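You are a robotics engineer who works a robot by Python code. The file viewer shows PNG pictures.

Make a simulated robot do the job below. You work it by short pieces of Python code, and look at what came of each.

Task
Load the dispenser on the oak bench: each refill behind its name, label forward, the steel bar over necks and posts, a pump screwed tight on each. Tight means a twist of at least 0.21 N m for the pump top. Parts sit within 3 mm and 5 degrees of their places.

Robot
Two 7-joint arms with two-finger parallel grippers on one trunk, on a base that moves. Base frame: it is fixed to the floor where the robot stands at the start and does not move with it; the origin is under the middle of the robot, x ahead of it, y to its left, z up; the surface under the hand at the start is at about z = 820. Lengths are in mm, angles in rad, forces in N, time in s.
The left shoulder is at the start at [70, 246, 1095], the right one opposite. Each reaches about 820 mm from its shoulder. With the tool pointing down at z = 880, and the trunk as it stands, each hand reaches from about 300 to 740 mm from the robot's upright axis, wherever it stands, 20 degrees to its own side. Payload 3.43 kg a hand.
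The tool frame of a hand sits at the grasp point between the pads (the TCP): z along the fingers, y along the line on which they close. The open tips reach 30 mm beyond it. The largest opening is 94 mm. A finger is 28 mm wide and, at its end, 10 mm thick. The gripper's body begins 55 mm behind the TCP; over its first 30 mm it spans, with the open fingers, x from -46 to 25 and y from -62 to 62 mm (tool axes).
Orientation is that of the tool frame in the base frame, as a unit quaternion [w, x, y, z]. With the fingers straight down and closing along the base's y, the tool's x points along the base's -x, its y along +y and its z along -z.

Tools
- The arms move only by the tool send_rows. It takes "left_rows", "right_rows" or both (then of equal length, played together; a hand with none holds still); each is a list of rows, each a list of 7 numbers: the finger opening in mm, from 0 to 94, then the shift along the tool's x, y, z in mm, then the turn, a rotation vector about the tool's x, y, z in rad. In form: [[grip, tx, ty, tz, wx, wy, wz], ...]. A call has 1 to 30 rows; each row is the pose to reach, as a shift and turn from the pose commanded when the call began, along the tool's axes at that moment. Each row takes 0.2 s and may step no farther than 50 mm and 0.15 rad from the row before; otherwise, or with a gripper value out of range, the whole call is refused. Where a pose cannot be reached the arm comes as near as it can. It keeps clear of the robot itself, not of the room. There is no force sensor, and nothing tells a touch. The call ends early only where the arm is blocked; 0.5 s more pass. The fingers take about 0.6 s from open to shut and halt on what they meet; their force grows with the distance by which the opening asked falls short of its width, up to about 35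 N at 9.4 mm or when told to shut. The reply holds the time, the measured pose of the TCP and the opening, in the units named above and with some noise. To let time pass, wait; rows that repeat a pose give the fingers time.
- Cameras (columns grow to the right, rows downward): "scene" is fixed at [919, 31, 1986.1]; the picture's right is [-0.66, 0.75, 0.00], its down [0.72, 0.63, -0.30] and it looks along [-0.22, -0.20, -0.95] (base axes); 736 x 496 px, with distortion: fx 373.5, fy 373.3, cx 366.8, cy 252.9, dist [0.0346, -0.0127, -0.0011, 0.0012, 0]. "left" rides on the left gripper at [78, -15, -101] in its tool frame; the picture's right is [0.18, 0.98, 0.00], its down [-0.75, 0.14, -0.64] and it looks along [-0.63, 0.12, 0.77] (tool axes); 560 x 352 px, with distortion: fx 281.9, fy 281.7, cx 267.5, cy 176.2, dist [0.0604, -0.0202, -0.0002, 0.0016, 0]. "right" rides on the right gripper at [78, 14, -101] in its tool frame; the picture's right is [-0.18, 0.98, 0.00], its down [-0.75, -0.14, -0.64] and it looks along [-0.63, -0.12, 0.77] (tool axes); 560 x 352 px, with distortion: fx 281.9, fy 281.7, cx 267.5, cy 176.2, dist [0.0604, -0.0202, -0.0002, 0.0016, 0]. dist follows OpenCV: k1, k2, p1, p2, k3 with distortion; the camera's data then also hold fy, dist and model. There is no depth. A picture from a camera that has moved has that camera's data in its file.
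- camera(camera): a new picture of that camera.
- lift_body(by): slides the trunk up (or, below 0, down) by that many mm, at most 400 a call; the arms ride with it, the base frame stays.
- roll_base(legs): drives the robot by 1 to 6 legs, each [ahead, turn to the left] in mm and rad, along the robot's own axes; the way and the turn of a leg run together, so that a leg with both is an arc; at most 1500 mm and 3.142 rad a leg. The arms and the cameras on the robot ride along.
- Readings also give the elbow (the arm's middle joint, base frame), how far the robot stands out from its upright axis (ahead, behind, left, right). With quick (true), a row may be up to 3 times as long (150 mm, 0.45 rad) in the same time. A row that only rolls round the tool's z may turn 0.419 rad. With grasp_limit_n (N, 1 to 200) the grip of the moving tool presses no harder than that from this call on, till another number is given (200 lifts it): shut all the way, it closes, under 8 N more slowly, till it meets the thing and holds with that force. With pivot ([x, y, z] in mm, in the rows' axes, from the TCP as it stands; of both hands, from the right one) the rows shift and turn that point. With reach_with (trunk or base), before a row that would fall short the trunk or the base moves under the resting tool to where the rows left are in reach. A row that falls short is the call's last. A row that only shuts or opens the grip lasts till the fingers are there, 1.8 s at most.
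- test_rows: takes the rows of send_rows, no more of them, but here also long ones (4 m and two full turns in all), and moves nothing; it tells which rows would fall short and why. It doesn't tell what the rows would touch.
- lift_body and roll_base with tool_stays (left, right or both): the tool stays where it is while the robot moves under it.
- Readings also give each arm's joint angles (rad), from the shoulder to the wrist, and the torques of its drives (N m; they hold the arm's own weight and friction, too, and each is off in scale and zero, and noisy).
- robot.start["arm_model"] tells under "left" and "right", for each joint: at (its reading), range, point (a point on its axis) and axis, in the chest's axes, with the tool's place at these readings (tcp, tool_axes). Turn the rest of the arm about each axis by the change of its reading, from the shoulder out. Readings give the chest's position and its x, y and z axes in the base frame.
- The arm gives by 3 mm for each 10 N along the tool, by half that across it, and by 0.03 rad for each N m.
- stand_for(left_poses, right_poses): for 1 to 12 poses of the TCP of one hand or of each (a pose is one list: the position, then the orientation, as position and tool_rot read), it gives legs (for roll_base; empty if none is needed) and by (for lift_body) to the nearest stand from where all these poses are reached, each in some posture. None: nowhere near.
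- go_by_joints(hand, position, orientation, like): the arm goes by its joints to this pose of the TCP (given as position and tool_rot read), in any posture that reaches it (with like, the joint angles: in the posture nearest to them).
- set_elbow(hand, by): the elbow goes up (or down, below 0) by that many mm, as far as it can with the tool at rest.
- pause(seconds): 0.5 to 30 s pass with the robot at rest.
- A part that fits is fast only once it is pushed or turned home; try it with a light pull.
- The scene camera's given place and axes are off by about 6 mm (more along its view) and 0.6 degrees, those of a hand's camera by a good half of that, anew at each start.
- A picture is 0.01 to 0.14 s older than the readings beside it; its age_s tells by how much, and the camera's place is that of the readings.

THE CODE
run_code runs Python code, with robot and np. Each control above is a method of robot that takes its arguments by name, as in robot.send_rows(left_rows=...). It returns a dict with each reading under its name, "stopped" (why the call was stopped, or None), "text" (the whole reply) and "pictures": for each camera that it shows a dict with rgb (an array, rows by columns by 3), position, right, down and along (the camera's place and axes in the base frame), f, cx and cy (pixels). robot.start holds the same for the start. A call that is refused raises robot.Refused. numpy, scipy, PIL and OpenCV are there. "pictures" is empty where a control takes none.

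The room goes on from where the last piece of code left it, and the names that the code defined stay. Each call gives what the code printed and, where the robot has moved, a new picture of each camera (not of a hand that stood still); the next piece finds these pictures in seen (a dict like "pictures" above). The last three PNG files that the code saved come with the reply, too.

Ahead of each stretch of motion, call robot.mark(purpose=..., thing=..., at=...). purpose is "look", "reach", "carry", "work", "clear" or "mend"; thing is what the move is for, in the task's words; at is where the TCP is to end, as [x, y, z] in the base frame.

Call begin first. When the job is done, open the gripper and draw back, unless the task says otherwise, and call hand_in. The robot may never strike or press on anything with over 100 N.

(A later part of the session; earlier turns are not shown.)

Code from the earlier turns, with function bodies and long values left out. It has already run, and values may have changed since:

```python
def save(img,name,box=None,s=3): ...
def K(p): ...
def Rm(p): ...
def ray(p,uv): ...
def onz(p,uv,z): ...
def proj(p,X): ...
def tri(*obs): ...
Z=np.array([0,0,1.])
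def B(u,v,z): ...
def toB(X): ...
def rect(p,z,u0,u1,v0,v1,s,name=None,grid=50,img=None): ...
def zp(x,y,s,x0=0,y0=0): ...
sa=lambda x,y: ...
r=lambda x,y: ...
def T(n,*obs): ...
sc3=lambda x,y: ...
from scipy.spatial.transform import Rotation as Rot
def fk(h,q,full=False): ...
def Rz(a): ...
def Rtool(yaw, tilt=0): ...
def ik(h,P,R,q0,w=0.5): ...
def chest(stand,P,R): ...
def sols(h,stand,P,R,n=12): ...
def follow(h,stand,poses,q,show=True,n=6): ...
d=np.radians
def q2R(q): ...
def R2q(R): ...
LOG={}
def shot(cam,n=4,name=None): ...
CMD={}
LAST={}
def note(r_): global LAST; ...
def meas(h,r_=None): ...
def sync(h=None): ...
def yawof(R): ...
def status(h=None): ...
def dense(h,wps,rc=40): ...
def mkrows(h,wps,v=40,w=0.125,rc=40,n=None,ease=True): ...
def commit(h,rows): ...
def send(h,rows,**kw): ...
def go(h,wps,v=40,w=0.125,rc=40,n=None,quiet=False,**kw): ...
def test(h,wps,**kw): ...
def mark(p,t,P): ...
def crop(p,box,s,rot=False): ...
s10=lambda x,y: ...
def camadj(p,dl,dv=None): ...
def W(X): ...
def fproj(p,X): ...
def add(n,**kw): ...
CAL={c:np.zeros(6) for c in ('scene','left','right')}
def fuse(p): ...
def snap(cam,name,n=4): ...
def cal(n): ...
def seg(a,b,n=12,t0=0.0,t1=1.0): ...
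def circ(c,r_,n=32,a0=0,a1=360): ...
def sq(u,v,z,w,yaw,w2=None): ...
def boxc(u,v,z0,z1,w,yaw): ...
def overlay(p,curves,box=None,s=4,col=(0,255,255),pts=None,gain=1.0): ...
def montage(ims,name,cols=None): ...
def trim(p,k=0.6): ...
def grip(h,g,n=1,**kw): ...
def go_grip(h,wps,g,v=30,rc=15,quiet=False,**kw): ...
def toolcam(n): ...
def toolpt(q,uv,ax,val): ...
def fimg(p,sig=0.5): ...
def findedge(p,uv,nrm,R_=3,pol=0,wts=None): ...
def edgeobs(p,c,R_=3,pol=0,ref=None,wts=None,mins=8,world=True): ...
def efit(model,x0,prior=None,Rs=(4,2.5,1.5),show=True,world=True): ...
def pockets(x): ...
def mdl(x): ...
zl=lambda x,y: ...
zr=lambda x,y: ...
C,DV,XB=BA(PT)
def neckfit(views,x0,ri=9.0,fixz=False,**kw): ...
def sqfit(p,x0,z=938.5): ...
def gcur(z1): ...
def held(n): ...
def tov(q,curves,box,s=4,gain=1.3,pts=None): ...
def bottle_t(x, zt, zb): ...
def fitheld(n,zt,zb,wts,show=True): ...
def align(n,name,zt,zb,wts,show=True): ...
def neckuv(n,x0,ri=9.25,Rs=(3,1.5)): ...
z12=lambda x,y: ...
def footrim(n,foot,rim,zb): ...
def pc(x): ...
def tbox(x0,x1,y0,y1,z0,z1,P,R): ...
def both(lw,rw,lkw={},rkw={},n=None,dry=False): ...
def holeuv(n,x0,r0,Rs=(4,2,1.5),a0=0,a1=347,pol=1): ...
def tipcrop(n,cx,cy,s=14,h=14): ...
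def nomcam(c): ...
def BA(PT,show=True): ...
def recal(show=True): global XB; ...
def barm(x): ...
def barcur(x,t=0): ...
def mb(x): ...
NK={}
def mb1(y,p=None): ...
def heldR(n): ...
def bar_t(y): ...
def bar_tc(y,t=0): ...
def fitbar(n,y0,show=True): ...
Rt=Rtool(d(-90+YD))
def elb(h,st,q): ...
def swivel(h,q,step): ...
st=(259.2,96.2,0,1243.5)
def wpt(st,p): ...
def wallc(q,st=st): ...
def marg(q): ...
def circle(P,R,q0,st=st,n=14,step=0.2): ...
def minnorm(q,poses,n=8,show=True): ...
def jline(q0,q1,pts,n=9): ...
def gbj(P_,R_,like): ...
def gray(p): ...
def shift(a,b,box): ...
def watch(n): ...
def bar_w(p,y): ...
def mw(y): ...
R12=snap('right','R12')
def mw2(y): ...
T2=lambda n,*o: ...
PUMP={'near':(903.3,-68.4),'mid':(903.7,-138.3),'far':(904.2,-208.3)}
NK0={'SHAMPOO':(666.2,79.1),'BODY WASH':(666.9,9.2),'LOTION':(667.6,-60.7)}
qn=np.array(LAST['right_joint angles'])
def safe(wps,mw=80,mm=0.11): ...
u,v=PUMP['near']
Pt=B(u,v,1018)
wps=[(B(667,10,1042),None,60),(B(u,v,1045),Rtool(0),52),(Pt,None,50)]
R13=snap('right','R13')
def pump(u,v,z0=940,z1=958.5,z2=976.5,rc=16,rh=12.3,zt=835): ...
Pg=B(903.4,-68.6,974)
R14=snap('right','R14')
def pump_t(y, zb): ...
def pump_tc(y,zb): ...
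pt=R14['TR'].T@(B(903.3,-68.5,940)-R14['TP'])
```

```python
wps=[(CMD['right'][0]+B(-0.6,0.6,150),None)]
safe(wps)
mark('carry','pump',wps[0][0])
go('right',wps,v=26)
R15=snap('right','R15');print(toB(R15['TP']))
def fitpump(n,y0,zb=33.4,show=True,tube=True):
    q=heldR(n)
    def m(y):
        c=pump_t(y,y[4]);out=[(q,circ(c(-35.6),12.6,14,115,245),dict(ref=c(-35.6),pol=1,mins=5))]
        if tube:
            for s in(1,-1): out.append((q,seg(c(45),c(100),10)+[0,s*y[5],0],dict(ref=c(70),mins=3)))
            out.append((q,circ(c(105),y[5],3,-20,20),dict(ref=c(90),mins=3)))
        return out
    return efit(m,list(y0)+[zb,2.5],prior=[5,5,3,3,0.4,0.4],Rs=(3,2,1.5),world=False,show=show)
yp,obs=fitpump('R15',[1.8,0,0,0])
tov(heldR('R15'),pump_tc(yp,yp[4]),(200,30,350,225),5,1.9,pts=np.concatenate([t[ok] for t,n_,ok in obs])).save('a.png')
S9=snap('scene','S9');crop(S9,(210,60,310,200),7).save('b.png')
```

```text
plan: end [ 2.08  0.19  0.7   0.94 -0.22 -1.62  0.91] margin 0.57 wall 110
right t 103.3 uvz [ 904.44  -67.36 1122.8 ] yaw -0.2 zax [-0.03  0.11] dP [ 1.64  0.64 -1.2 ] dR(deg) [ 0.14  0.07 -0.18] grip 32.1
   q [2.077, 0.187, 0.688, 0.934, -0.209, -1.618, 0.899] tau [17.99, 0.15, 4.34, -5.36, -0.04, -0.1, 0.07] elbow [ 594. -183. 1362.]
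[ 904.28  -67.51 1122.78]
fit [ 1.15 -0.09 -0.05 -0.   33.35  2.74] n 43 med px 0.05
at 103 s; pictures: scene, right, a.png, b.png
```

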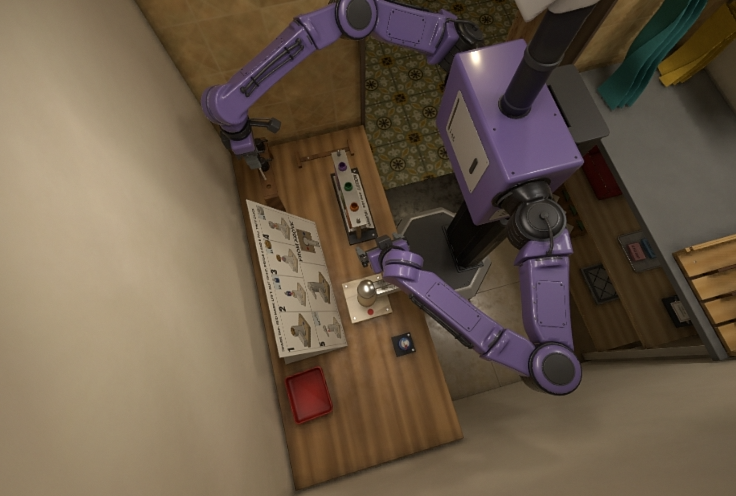

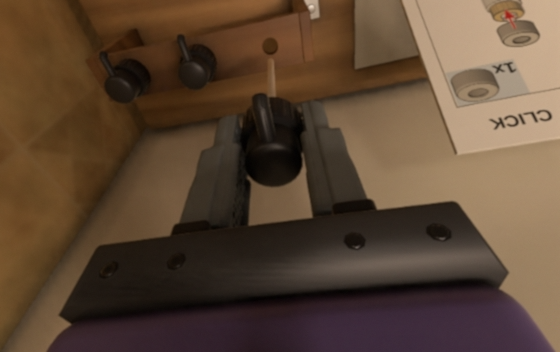

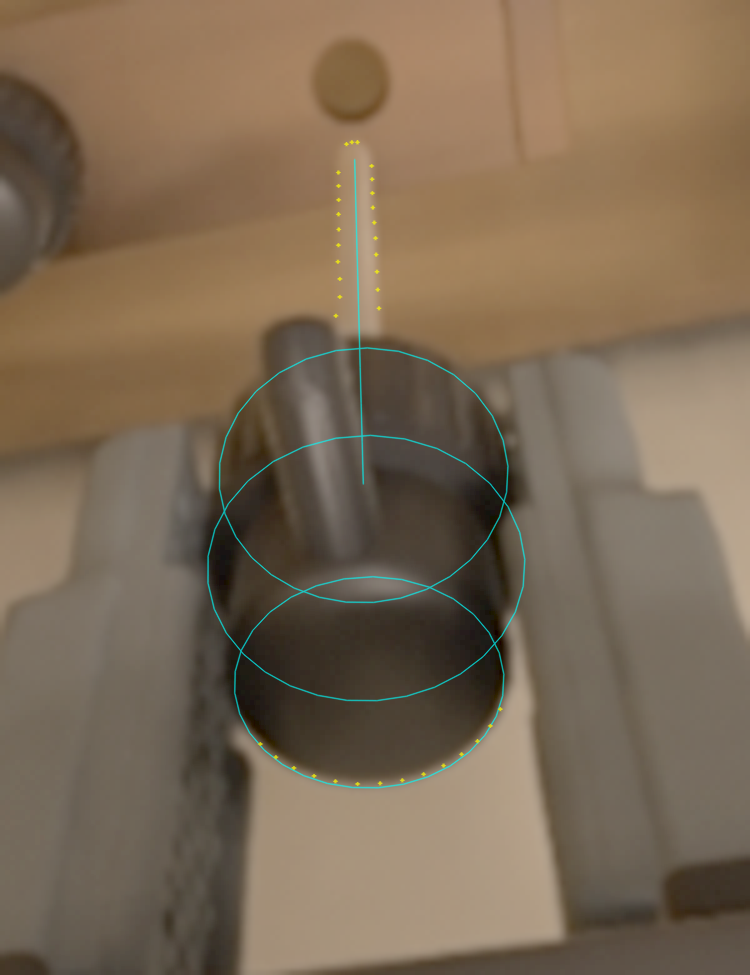

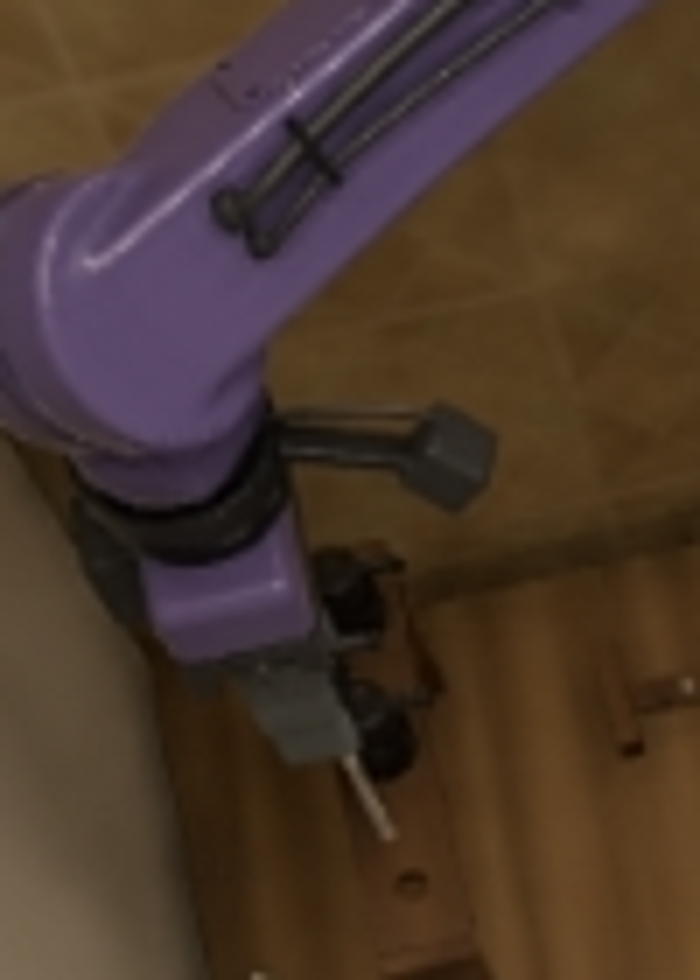

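```python
pw=watch('L30');cS=cal('S8')
for nm in NK:
    c0=NK0[nm]
    x=efit(lambda x:[(pw,circ(x[:3],x[3],28,0,347),dict(pol=1,ref=x[:3],mins=5)),(cS,circ(x[:3],x[4],14,0,334),dict(pol=1,ref=x[:3],mins=5))],[c0[0],c0[1],979,9.25,7.8],prior=[10,10,0.3,0.3,.5],Rs=(2,1.2))[0]
    print(nm,NK[nm],'->',x[:3]);NK[nm]=x[:3]
neckfit([camadj(R12,CAL['right'])],NK['BODY WASH'],fixz=True)
qn=np.array(LAST['right_joint angles'])
c=NK['LOTION'];Rp=Rtool(d(198));Pt=B(c[0],c[1],1129)-Rp@np.array([1.3,0,0])
qb,e=ik('right',*chest(st,Pt,Rp),np.array([2.85,0.25,0.40,2.13,-0.17,-1.04,-2.55]),0.5);print(qb,marg(qb))
jline(qn,qb,[(1,0,138.5),(100,12,-110)],11)
minnorm(qb,[(Pt-130*Z,Rp)])
overlay(pw,[circ(c,9.25) for c in NK.values()],(210,100,280,180),11,gain=1.6).rotate(180).save('a.png')
```

```text
fit [666.26  77.46 978.27   8.69   8.3 ] n 47 med px 0.09
SHAMPOO [664.93  79.11 979.  ] -> [666.26  77.46 978.27]
fit [666.36   8.59 978.54   8.63   8.74] n 47 med px 0.11
BODY WASH [666.63  10.03 978.86] -> [666.36   8.59 978.54]
fit [667.96 -62.29 978.8    8.35   8.31] n 47 med px 0.13
LOTION [669.43 -60.52 979.3 ] -> [667.96 -62.29 978.8 ]
fit [666.51   9.69 978.54   9.7 ] n 32 med px 0.20
[ 2.86  0.26  0.4   2.13 -0.17 -1.05 -2.55] [0.11 0.66 2.17 0.38 2.7  1.82]
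[ 904.  -69. 1124.] yaw -0 tilt [-0.   0.1] wall 112 [array([903., -69., 985.]), array([ 804.,  -57., 1234.])]
[ 888.  -59. 1132.] yaw 21 tilt [0.6 0.1] wall 109 [array([888., -59., 994.]), array([ 789.,  -83., 1241.])]
[ 870.  -51. 1139.] yaw 42 tilt [ 1. -0.] wall 106 [array([ 871.,  -52., 1000.]), array([ 785., -109., 1247.])]
[ 850.  -46. 1143.] yaw 62 tilt [ 1.2 -0.1] wall 103 [array([ 852.,  -47., 1004.]), array([ 790., -128., 1252.])]
[ 828.  -43. 1145.] yaw 82 tilt [ 1.3 -0.2] wall 100 [array([ 831.,  -45., 1007.]), array([ 800., -140., 1255.])]
[ 804.  -42. 1146.] yaw 102 tilt [ 1.3 -0.3] wall 98 [array([ 808.,  -44., 1008.]), array([ 811., -142., 1257.])]
[ 779.  -44. 1145.] yaw 122 tilt [ 1.2 -0.4] wall 97 [array([ 783.,  -46., 1007.]), array([ 819., -134., 1257.])]
[ 753.  -47. 1143.] yaw 141 tilt [ 1.  -0.4] wall 100 [array([ 756.,  -48., 1005.]), array([ 821., -118., 1255.])]
[ 725.  -51. 1140.] yaw 160 tilt [ 0.7 -0.3] wall 106 [array([ 728.,  -52., 1001.]), array([ 814.,  -95., 1251.])]
[ 696.  -57. 1135.] yaw 179 tilt [ 0.4 -0.2] wall 115 [array([698., -57., 996.]), array([ 796.,  -69., 1246.])]
[ 667.  -63. 1129.] yaw -162 tilt [ 0. -0.] wall 123 [array([668., -62., 990.]), array([ 766.,  -43., 1239.])]
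minnorm end [ 2.55  0.11  0.32  2.14 -0.41 -0.6  -2.59] [ 514. -173. 1467.] least margin 0.14 wall 116
at 103 s; pictures: a.png
```

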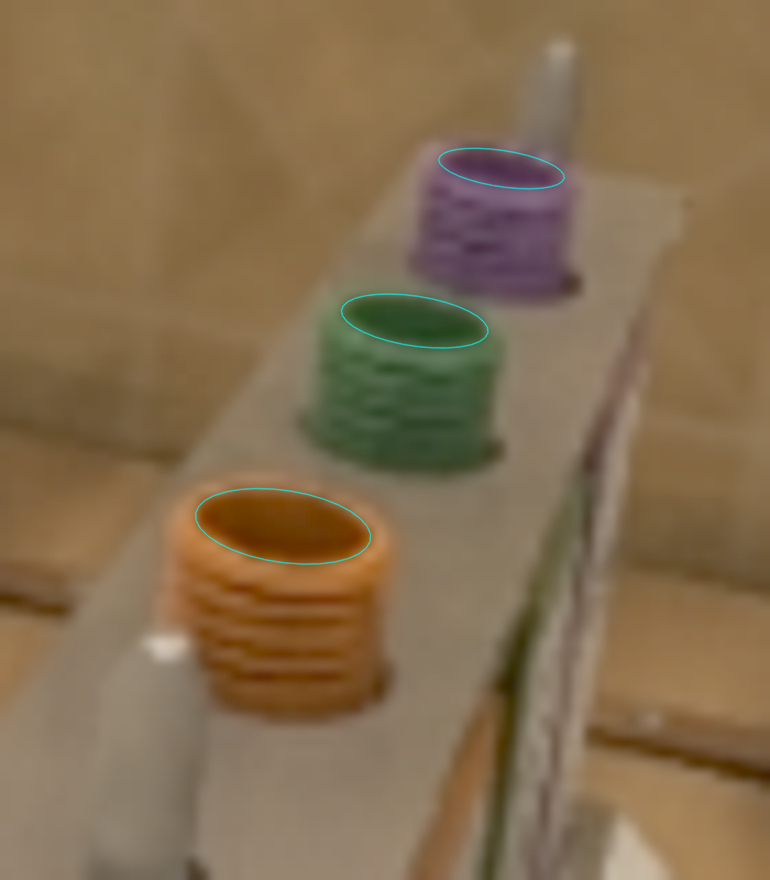

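```python
NK['LOTION']=np.array([668.0,-61.0,978.8]);NK['BODY WASH']=np.array([666.5,9.5,978.7]);NK['SHAMPOO']=np.array([666.2,78.6,978.6])
c=NK['LOTION'];Pt=B(c[0],c[1],1129)-Rp@np.array([1.3,0,0])
mark('carry','pump',Pt)
gbj(Pt,Rp,qb)
R16=snap('right','R16');print(toB(R16['TP']));L31=snap('left','L31')
pw=watch('L31');p=camadj(R16,CAL['right'])
x=neckfit([p],c,fixz=True,Rs=(3,2,1.2))
cur=[toB(R16['TP']+k@R16['TR'].T) for k in pump_tc(yp,yp[4])]+[circ(c,9.25)]
print('tip',cur[3][-1])
montage([overlay(p,cur,(215,20,335,150),6,gain=1.7),overlay(pw,cur,(205,130,275,210),10,gain=1.6).rotate(180)],'a.png')
```

```text
right t 107.0 uvz [ 665.77  -60.97 1128.7 ] yaw -162.0 zax [0.1  0.05] dP [-0.99  0.43 -0.3 ] dR(deg) [ 0.05 -0.1  -0.01] grip 32.1
   q [2.852, 0.278, 0.408, 2.128, -0.187, -1.051, -2.527] tau [10.23, 0.65, 2.71, -4.74, -0.05, -0.08, -0.02] elbow [ 437. -215. 1508.]
   wall 119
[ 667.61  -60.19 1128.84]
fit [667.2  -60.36 978.8    9.75] n 30 med px 0.15
tip [668.81 -59.54 990.49]
at 107 s; pictures: scene, right, a.png
```

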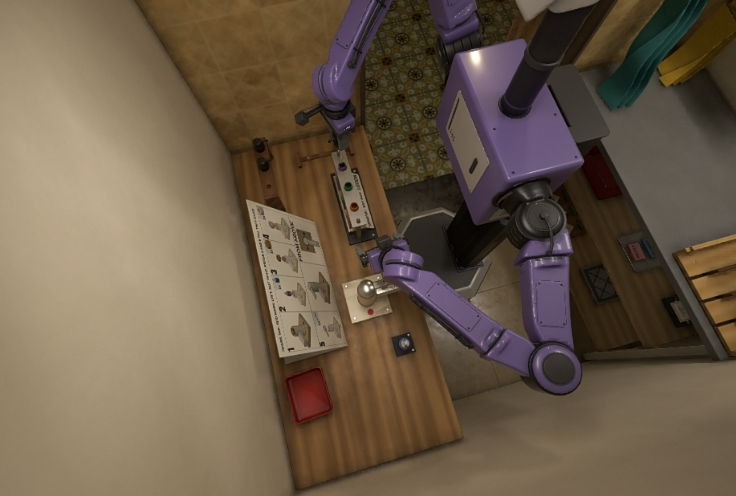

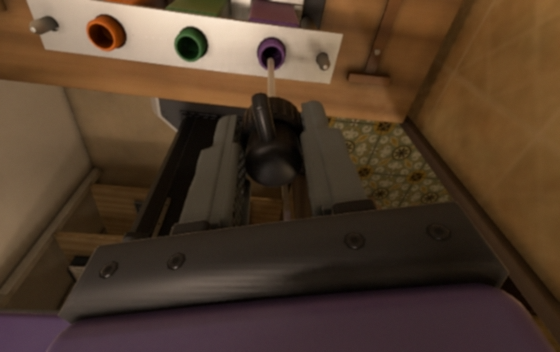

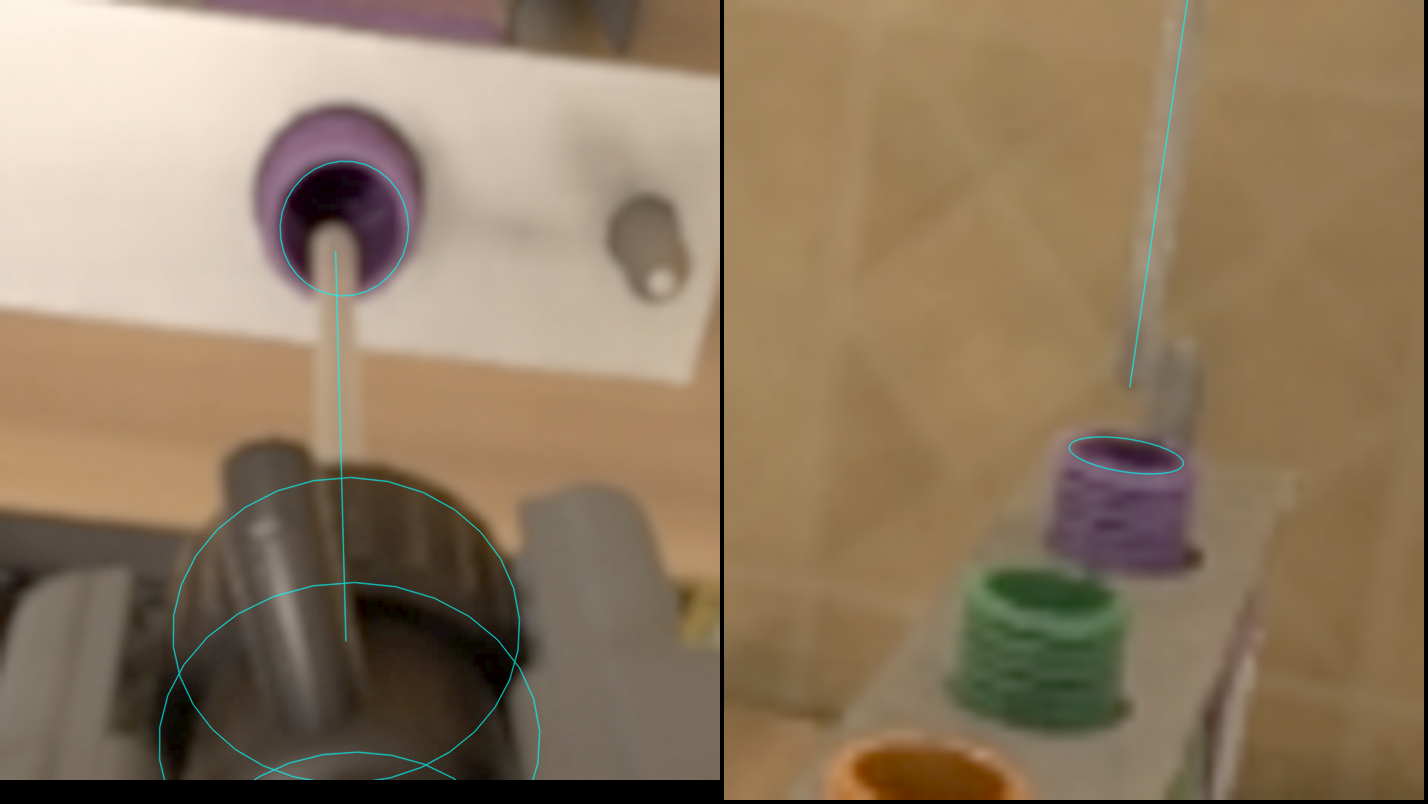

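```python
P=CMD['right'][0]
wps=[(P+B(-0.6,-0.8,-25),None),(P+B(-0.6,-0.8,-111),None)]
safe(wps,mm=0.1)
mark('carry','pump',wps[-1][0])
go('right',wps,v=22,rc=5)
R17=snap('right','R17');print(toB(R17['TP']),'wall',wallc(np.array(LAST['right_joint angles'])));L32=snap('left','L32')
def look(rn,ln,y,c,name='a.png',lbox=(200,125,280,215)):
    pw=watch(ln);p=camadj(LOG[rn],CAL['right']);Rn=LOG[rn]
    cur=[toB(Rn['TP']+k@Rn['TR'].T) for k in pump_tc(y,y[4])]
    print('collar foot',cur[0][:-1].mean(0),'neck',c)
    cur=cur[:3]+[circ(c,11),circ((c[0],c[1],962.5),13)]
    montage([overlay(p,cur,(205,45,345,200),5.5,gain=1.7),overlay(pw,cur,lbox,10,gain=1.8).rotate(180)],name)
look('R17','L32',yp,NK['LOTION'])
```

```text
plan: end [ 2.59  0.16  0.34  2.15 -0.41 -0.67 -2.56] margin 0.12 wall 112
right t 108.9 uvz [ 668.06  -62.1  1017.8 ] yaw -162.1 zax [0. 0.] dP [ 1.9  0.1 -0.2] dR(deg) [ 0.    0.   -0.13] grip 32.1
   q [2.576, 0.199, 0.363, 2.152, -0.476, -0.698, -2.489] tau [11.15, 0.6, 2.57, -3.86, -0.21, 0.1, -0.02] elbow [ 508. -198. 1471.]
[ 668.7   -61.32 1018.04] wall 103.45470266391067
collar foot [669.78 -60.93 984.69] neck [668.  -61.  978.8]
at 109 s; pictures: scene, right, a.png
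```

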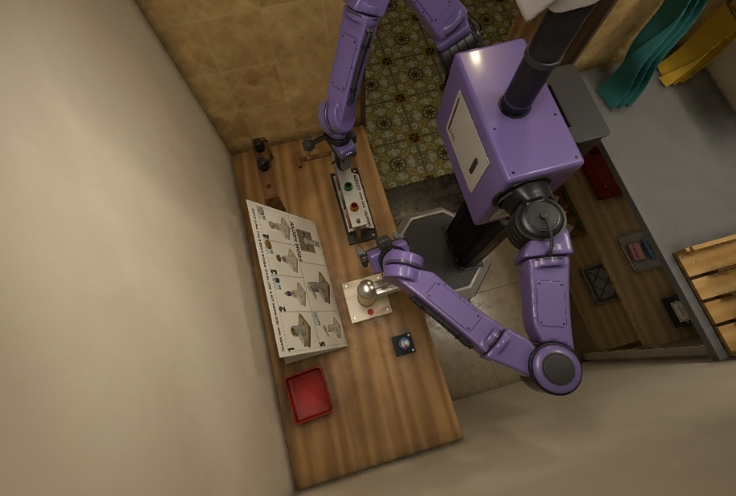

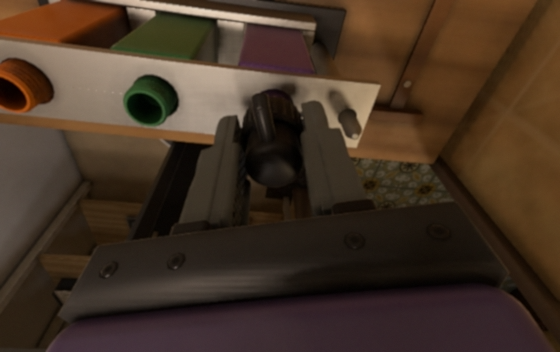

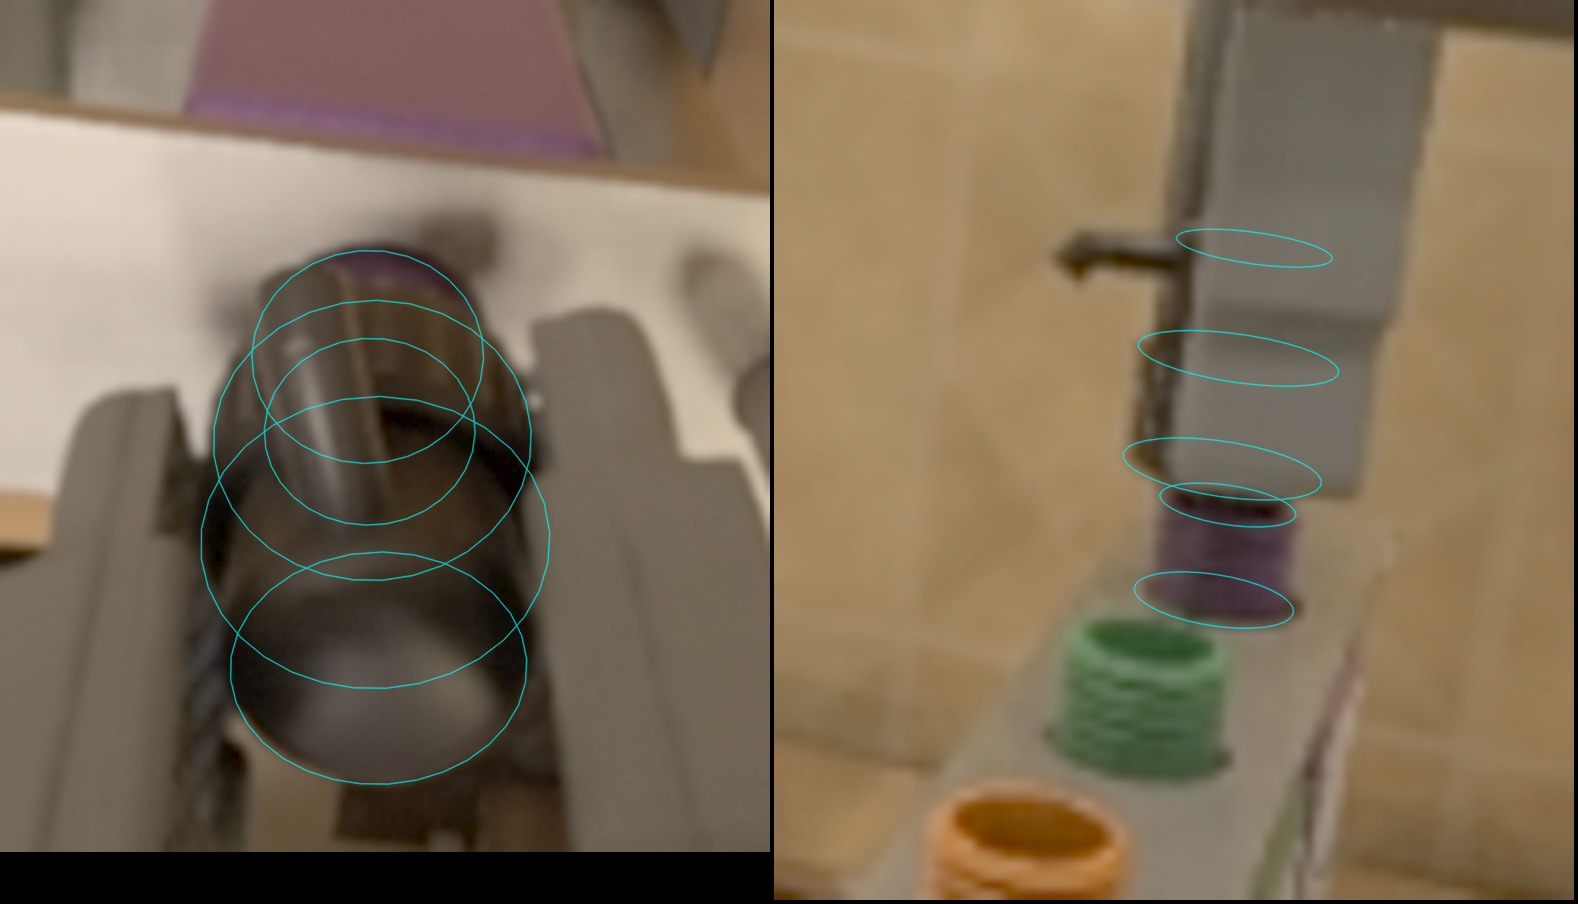

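```python
P=CMD['right'][0];tau0=np.array(LAST['right_joint torques'])
wps=[(P+B(-1.5,0,-3),None),(P+B(-1.5,0,-10),None)]
mark('carry','pump',wps[-1][0])
go('right',wps,v=4,rc=1)
R18=snap('right','R18');print(toB(R18['TP']),'cmd',toB(CMD['right'][0]));L33=snap('left','L33')
print('pump patch change',np.abs(R18['rgb'][150:190,250:300].astype(int)-R17['rgb'][150:190,250:300]).mean(),shift(R17,R18,(245,110,305,195)))
look('R18','L33',yp,NK['LOTION'])
```

```text
right t 110.2 uvz [ 664.6   -61.73 1012.5 ] yaw -162.2 zax [ 0.51 -0.01] dP [-0.07  0.47  4.5 ] dR(deg) [-0.01 -0.51 -0.24] grip 32.1
   q [2.569, 0.187, 0.356, 2.162, -0.499, -0.663, -2.484] tau [7.53, -0.2, 2.03, -1.57, 0.06, 0.21, 0.06] elbow [ 509. -193. 1473.]
[ 665.08  -61.3  1012.33] cmd [ 664.66  -62.2  1008.  ]
pump patch change 1.8036666666666668 (array([0.  , 0.02], dtype=float32), 0.9810768673780631)
collar foot [666.43 -60.85 978.99] neck [668.  -61.  978.8]
at 110 s; pictures: scene, right, a.png
```

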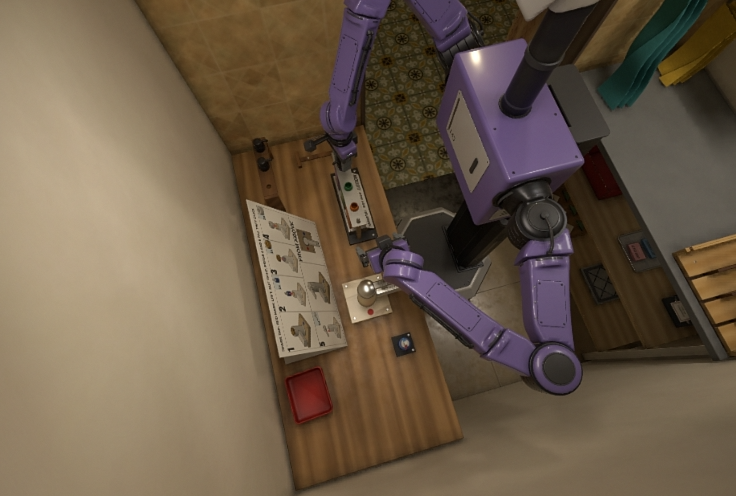

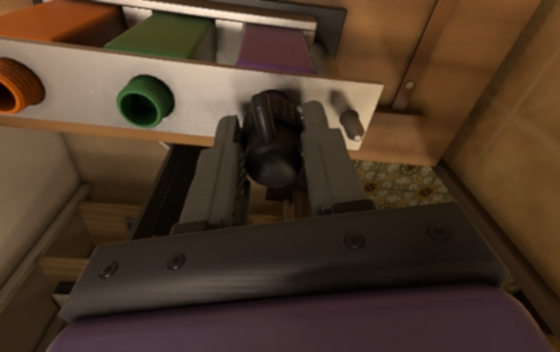

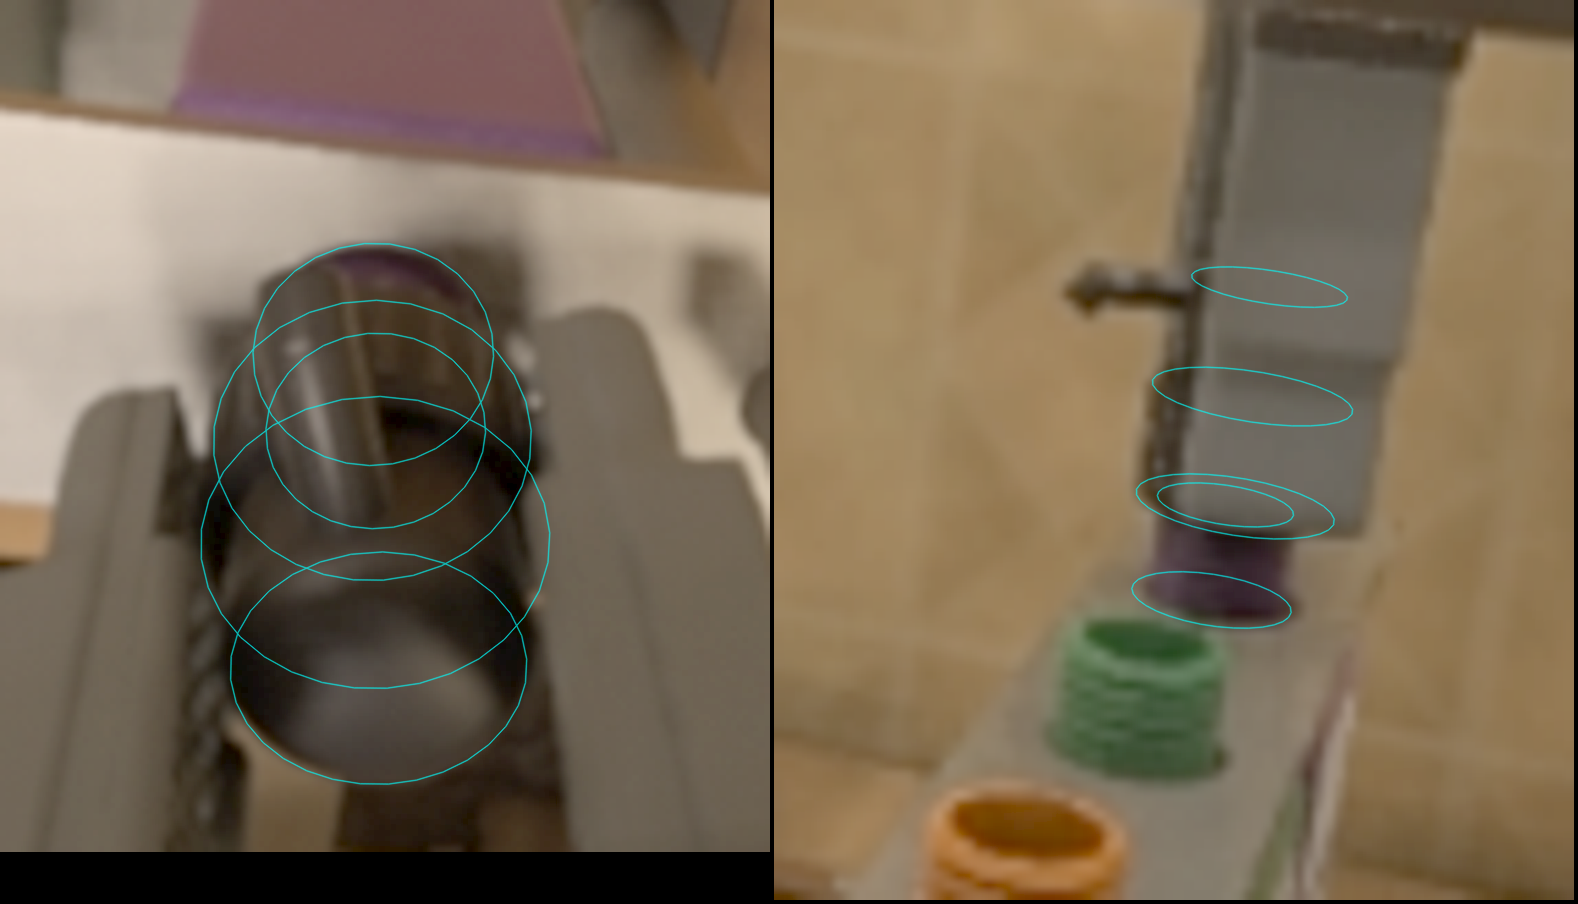

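```python
P=CMD['right'][0]
mark('carry','pump',P+B(1.7,0,1))
send('right',[[0]+list(CMD['right'][1].T@x)+[0,0,0] for x in (B(0.6,0,3.5),B(1.6,0,3.5),B(1.7,0,2),B(1.7,0,0.5))]);status('right')
R19=snap('right','R19');print(toB(R19['TP']),'cmd',toB(CMD['right'][0]));L34=snap('left','L34')
print(shift(R17,R19,(245,110,305,195)))
look('R19','L34',yp,NK['LOTION'])
```

```text
right t 111.3 uvz [ 666.1   -61.83 1009.8 ] yaw -162.1 zax [0.05 0.15] dP [-0.27  0.37  1.3 ] dR(deg) [ 0.15 -0.05 -0.13] grip 32.1
   q [2.553, 0.187, 0.358, 2.152, -0.497, -0.668, -2.485] tau [11.25, 0.38, 2.45, -3.28, -0.23, 0.11, 0.06] elbow [ 513. -194. 1467.]
[ 667.15  -60.78 1008.97] cmd [ 666.36  -62.2  1008.5 ]
(array([0.04, 0.11], dtype=float32), 0.9656636466483112)
collar foot [668.24 -60.29 975.62] neck [668.  -61.  978.8]
at 111 s; pictures: scene, right, a.png
```

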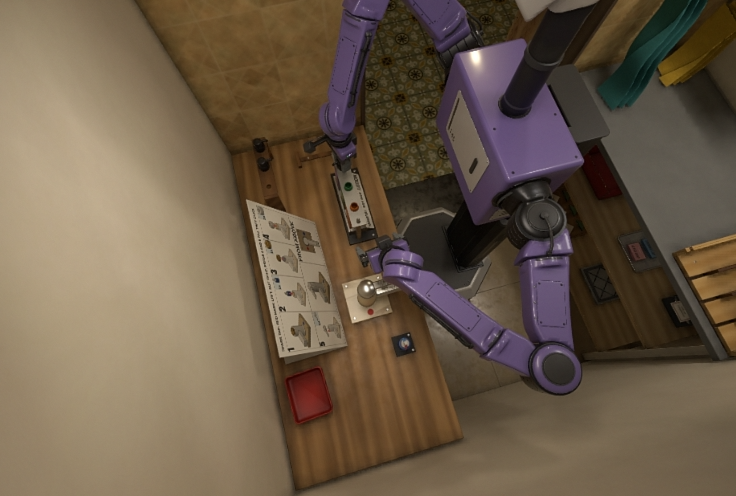

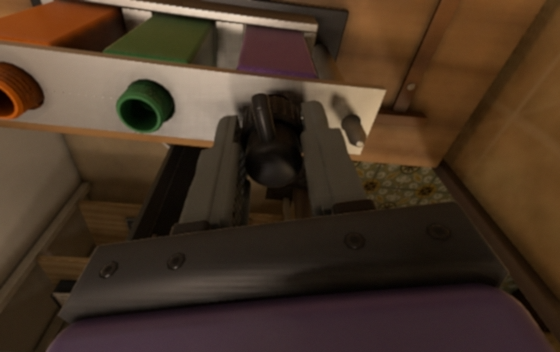

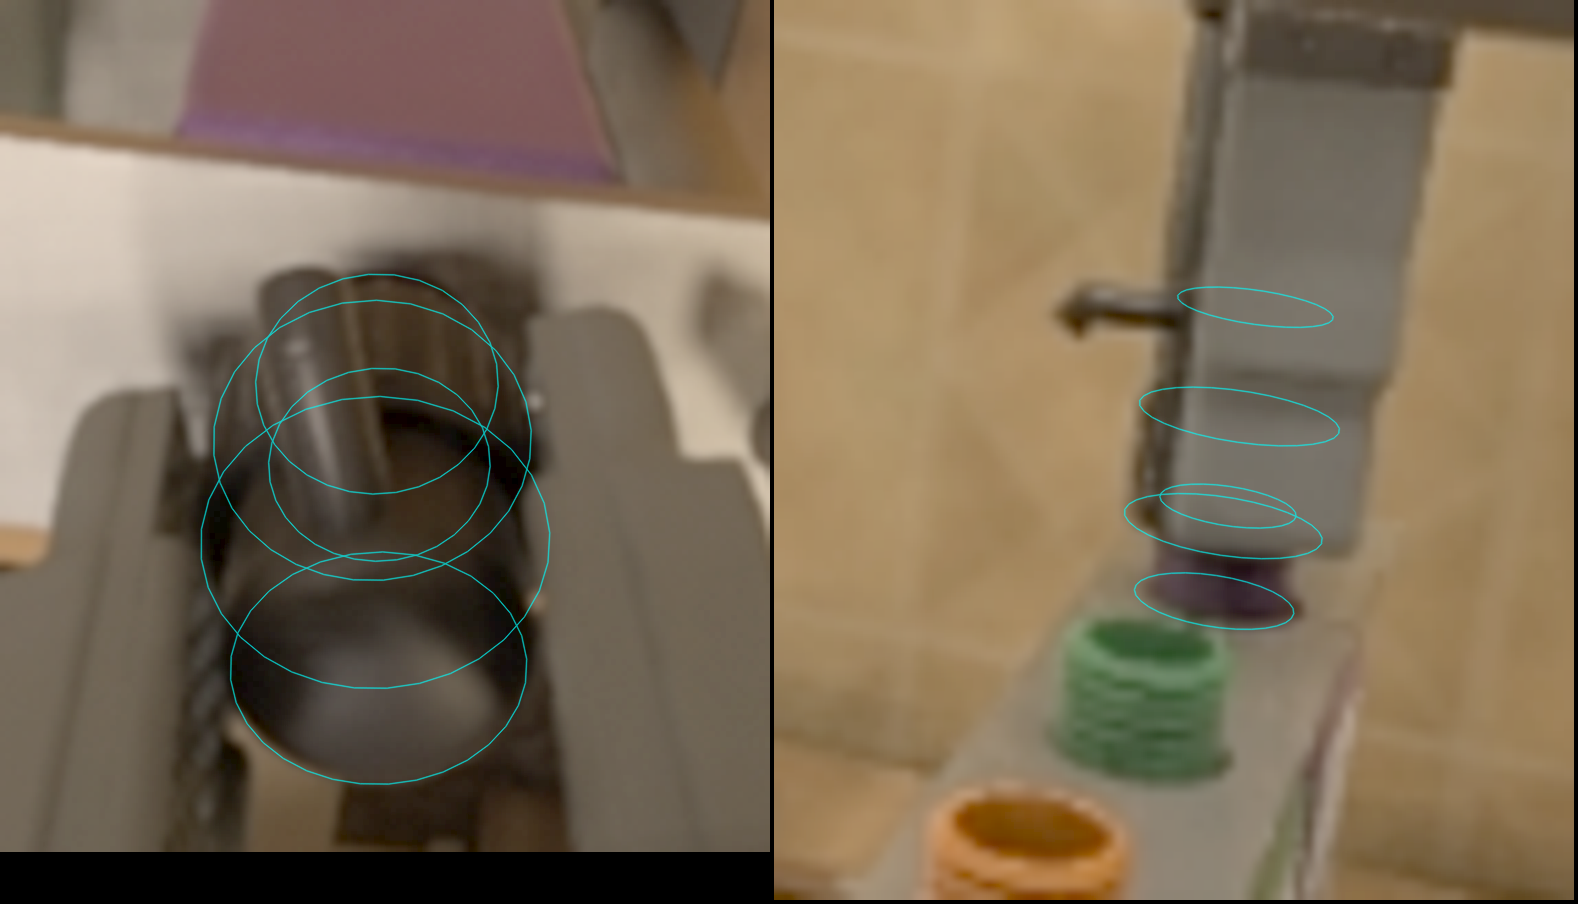

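```python
P=CMD['right'][0]
mark('carry','pump',P-4.5*Z)
go('right',[(P-4.5*Z,None)],v=3)
R20=snap('right','R20');print(toB(R20['TP']),'cmd',toB(CMD['right'][0]));L35=snap('left','L35')
print(shift(R17,R20,(245,110,305,195)))
look('R20','L35',yp,NK['LOTION'])
```

```text
right t 112.1 uvz [ 665.83  -60.69 1006.5 ] yaw -162.1 zax [0.05 0.15] dP [-0.54  1.51  2.5 ] dR(deg) [ 0.15 -0.05 -0.13] grip 32.1
   q [2.543, 0.18, 0.356, 2.149, -0.504, -0.658, -2.484] tau [10.95, 0.53, 2.4, -3.06, -0.06, 0.03, 0.03] elbow [ 515. -190. 1464.]
[ 666.76  -60.52 1005.94] cmd [ 666.36  -62.2  1004.  ]
(array([0.04, 0.12], dtype=float32), 0.9503008911709896)
collar foot [667.92 -60.07 972.59] neck [668.  -61.  978.8]
at 112 s; pictures: scene, right, a.png
```

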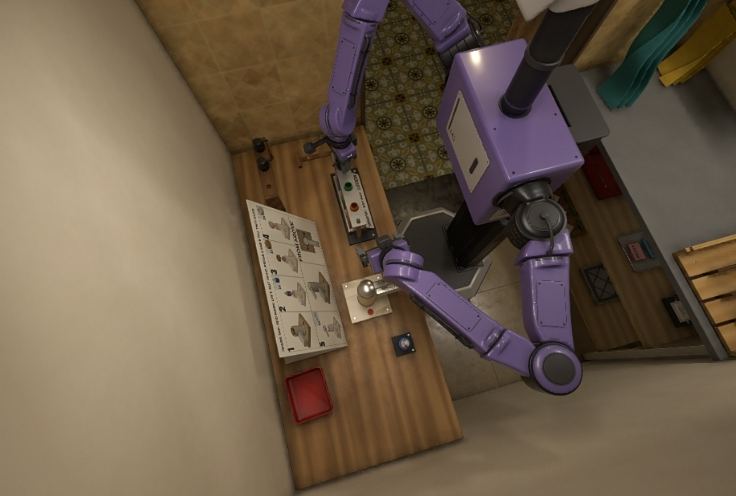

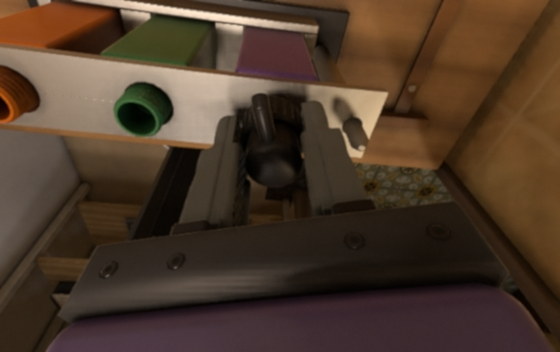

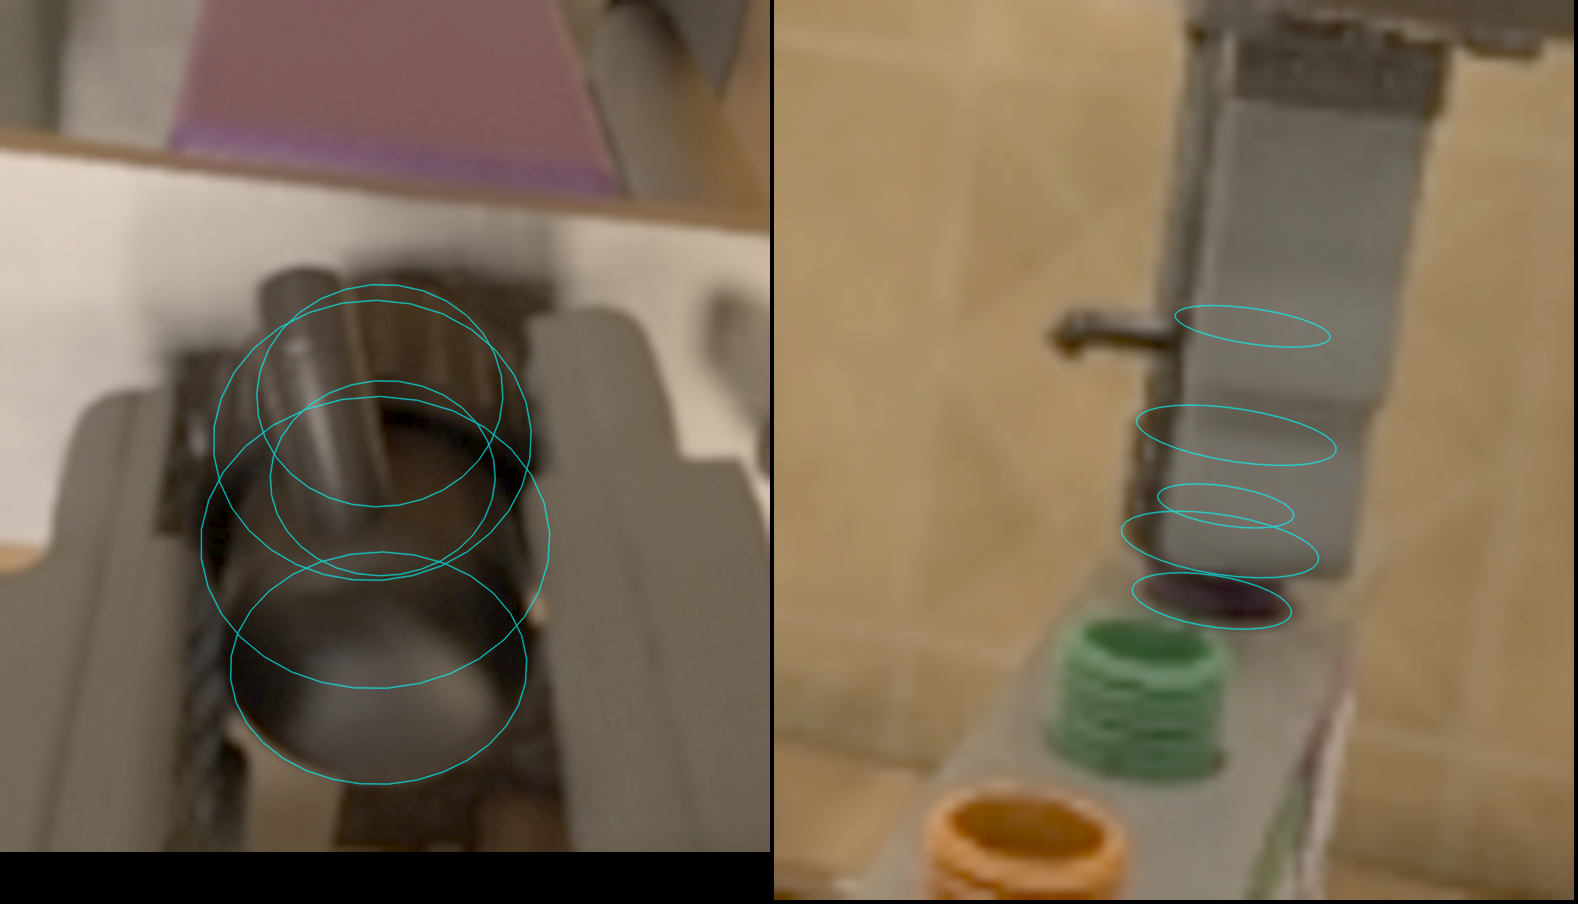

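```python
P=CMD['right'][0]
mark('carry','pump',P-4*Z)
go('right',[(P-4*Z,None)],v=3)
R21=snap('right','R21');print(toB(R21['TP']),'cmd',toB(CMD['right'][0]));L36=snap('left','L36')
print(shift(R17,R21,(245,110,305,195)))
look('R21','L36',yp,NK['LOTION'])
```

```text
right t 113.1 uvz [ 665.91  -60.64 1006.4 ] yaw -162.1 zax [0.1  0.05] dP [-0.45  1.57  6.4 ] dR(deg) [ 0.05 -0.1  -0.13] grip 32.1
   q [2.538, 0.18, 0.356, 2.143, -0.504, -0.66, -2.484] tau [7.39, 0.11, 1.62, -2.61, -0.15, 0.38, -0.01] elbow [ 517. -194. 1465.]
[ 666.83  -60.47 1005.83] cmd [ 666.36  -62.2  1000.  ]
(array([0.04, 0.07], dtype=float32), 0.9501874141710844)
collar foot [668.   -60.04 972.49] neck [668.  -61.  978.8]
at 113 s; pictures: scene, a.png
```

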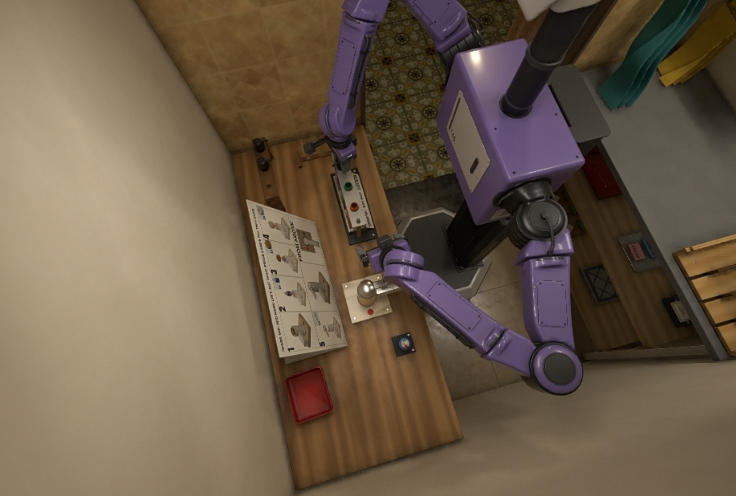

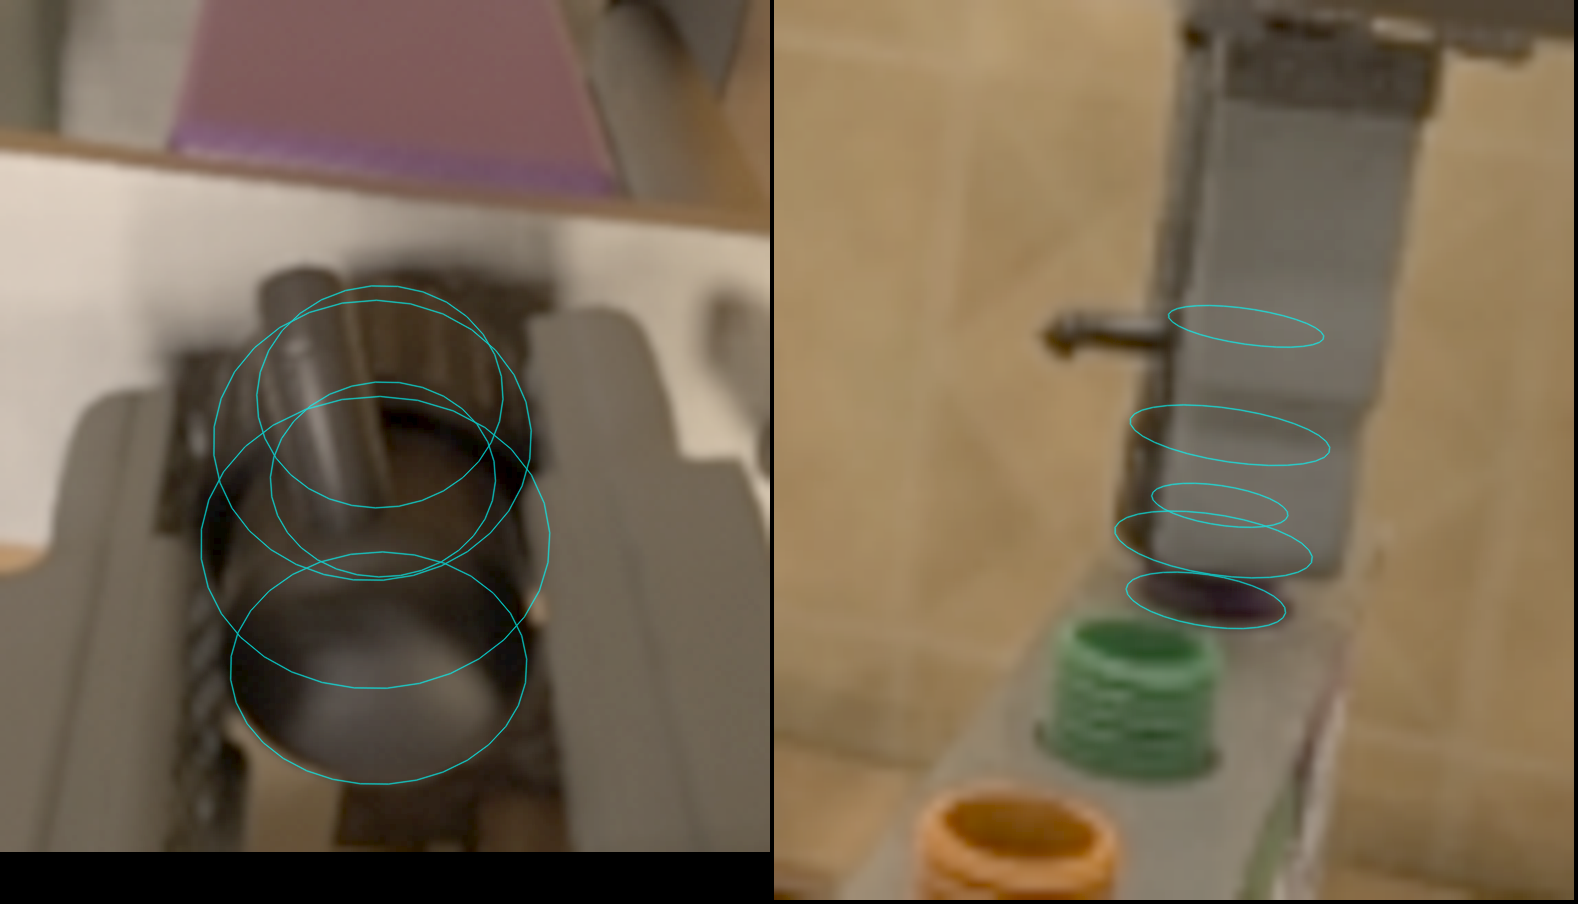

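```python
def turn(ang,dz=0,ecc=(1.3,0),w=0.25,g=0,shiftw=(0,0,0),dz0=0,**kw):
    """clockwise (seen from above) by ang degrees about the pump's axis, sinking by dz; dz0 is taken at once"""
    a=d(ang);n=max(int(np.ceil(abs(a)/w+0.9)),1);sp=np.ones(n)
    if n>=3: sp[0]=.6;sp[-1]=.5
    s=np.cumsum(sp)/sp.sum();e=np.array([ecc[0],ecc[1],0]);sw=CMD['right'][1].T@B(*shiftw);rows=[]
    for k in s:
        t=e-Rz(a*k)@e+sw+np.array([0,0,dz0+dz*k]);rows.append([g]+[float(x) for x in t]+[0,0,float(a*k)])
    q7=LAST['right_joint angles'][6];assert -2.93<q7+a<2.93,'wrist range'
    return send('right',rows,**kw)
def nozzle(n):
    """direction of the nozzle in the tool frame, degrees, from the brightest match of its outline"""
    return shift(R21,LOG[n],(248,90,278,145))
CNT=[21]
def check(y=None,c=None,img=True):
    CNT[0]+=1;rn='R%d'%CNT[0];ln='LL%d'%CNT[0];Rn=snap('right',rn);snap('left',ln);status('right')
    print(rn,'fused',toB(Rn['TP']),'cmd',toB(CMD['right'][0]),'tau7',LAST['right_joint torques'][6],'wall %.0f'%wallc(np.array(LAST['right_joint angles'])))
    if img: look(rn,ln,yp if y is None else y,NK[CUR] if c is None else c,lbox=LBOX[CUR])
    return Rn
CUR='LOTION';LBOX={'LOTION':(200,125,280,215),'BODY WASH':(207,120,287,210),'SHAMPOO':(215,105,305,205)}
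mark('work','pump',CMD['right'][0]+4*Z)
turn(90,dz=0.8,dz0=-2.0,shiftw=(0,0.6,0),grasp_limit_n=16)
Rn=check();print(nozzle('R%d'%CNT[0]))
```

```text
right t 115.1 uvz [ 668.13  -57.63 1005.2 ] yaw 108.4 zax [ 0.11 -0.04] dP [0.93 2.33 4.  ] dR(deg) [-0.04 -0.11  0.37] grip 32.4
   q [2.627, -0.126, 0.227, 2.14, 0.129, -0.548, -1.48] tau [8.35, 1.26, -0.3, -2.04, -0.13, 0.1, 0.09] elbow [ 496. -108. 1478.]
R22 fused [ 668.64  -58.08 1005.22] cmd [ 667.2   -59.96 1001.2 ] tau7 0.09 wall 193
collar foot [669.12 -59.16 971.87] neck [668.  -61.  978.8]
(array([ 0.71, -1.38], dtype=float32), 0.7272597736087485)
at 115 s; pictures: scene, right, a.png
```

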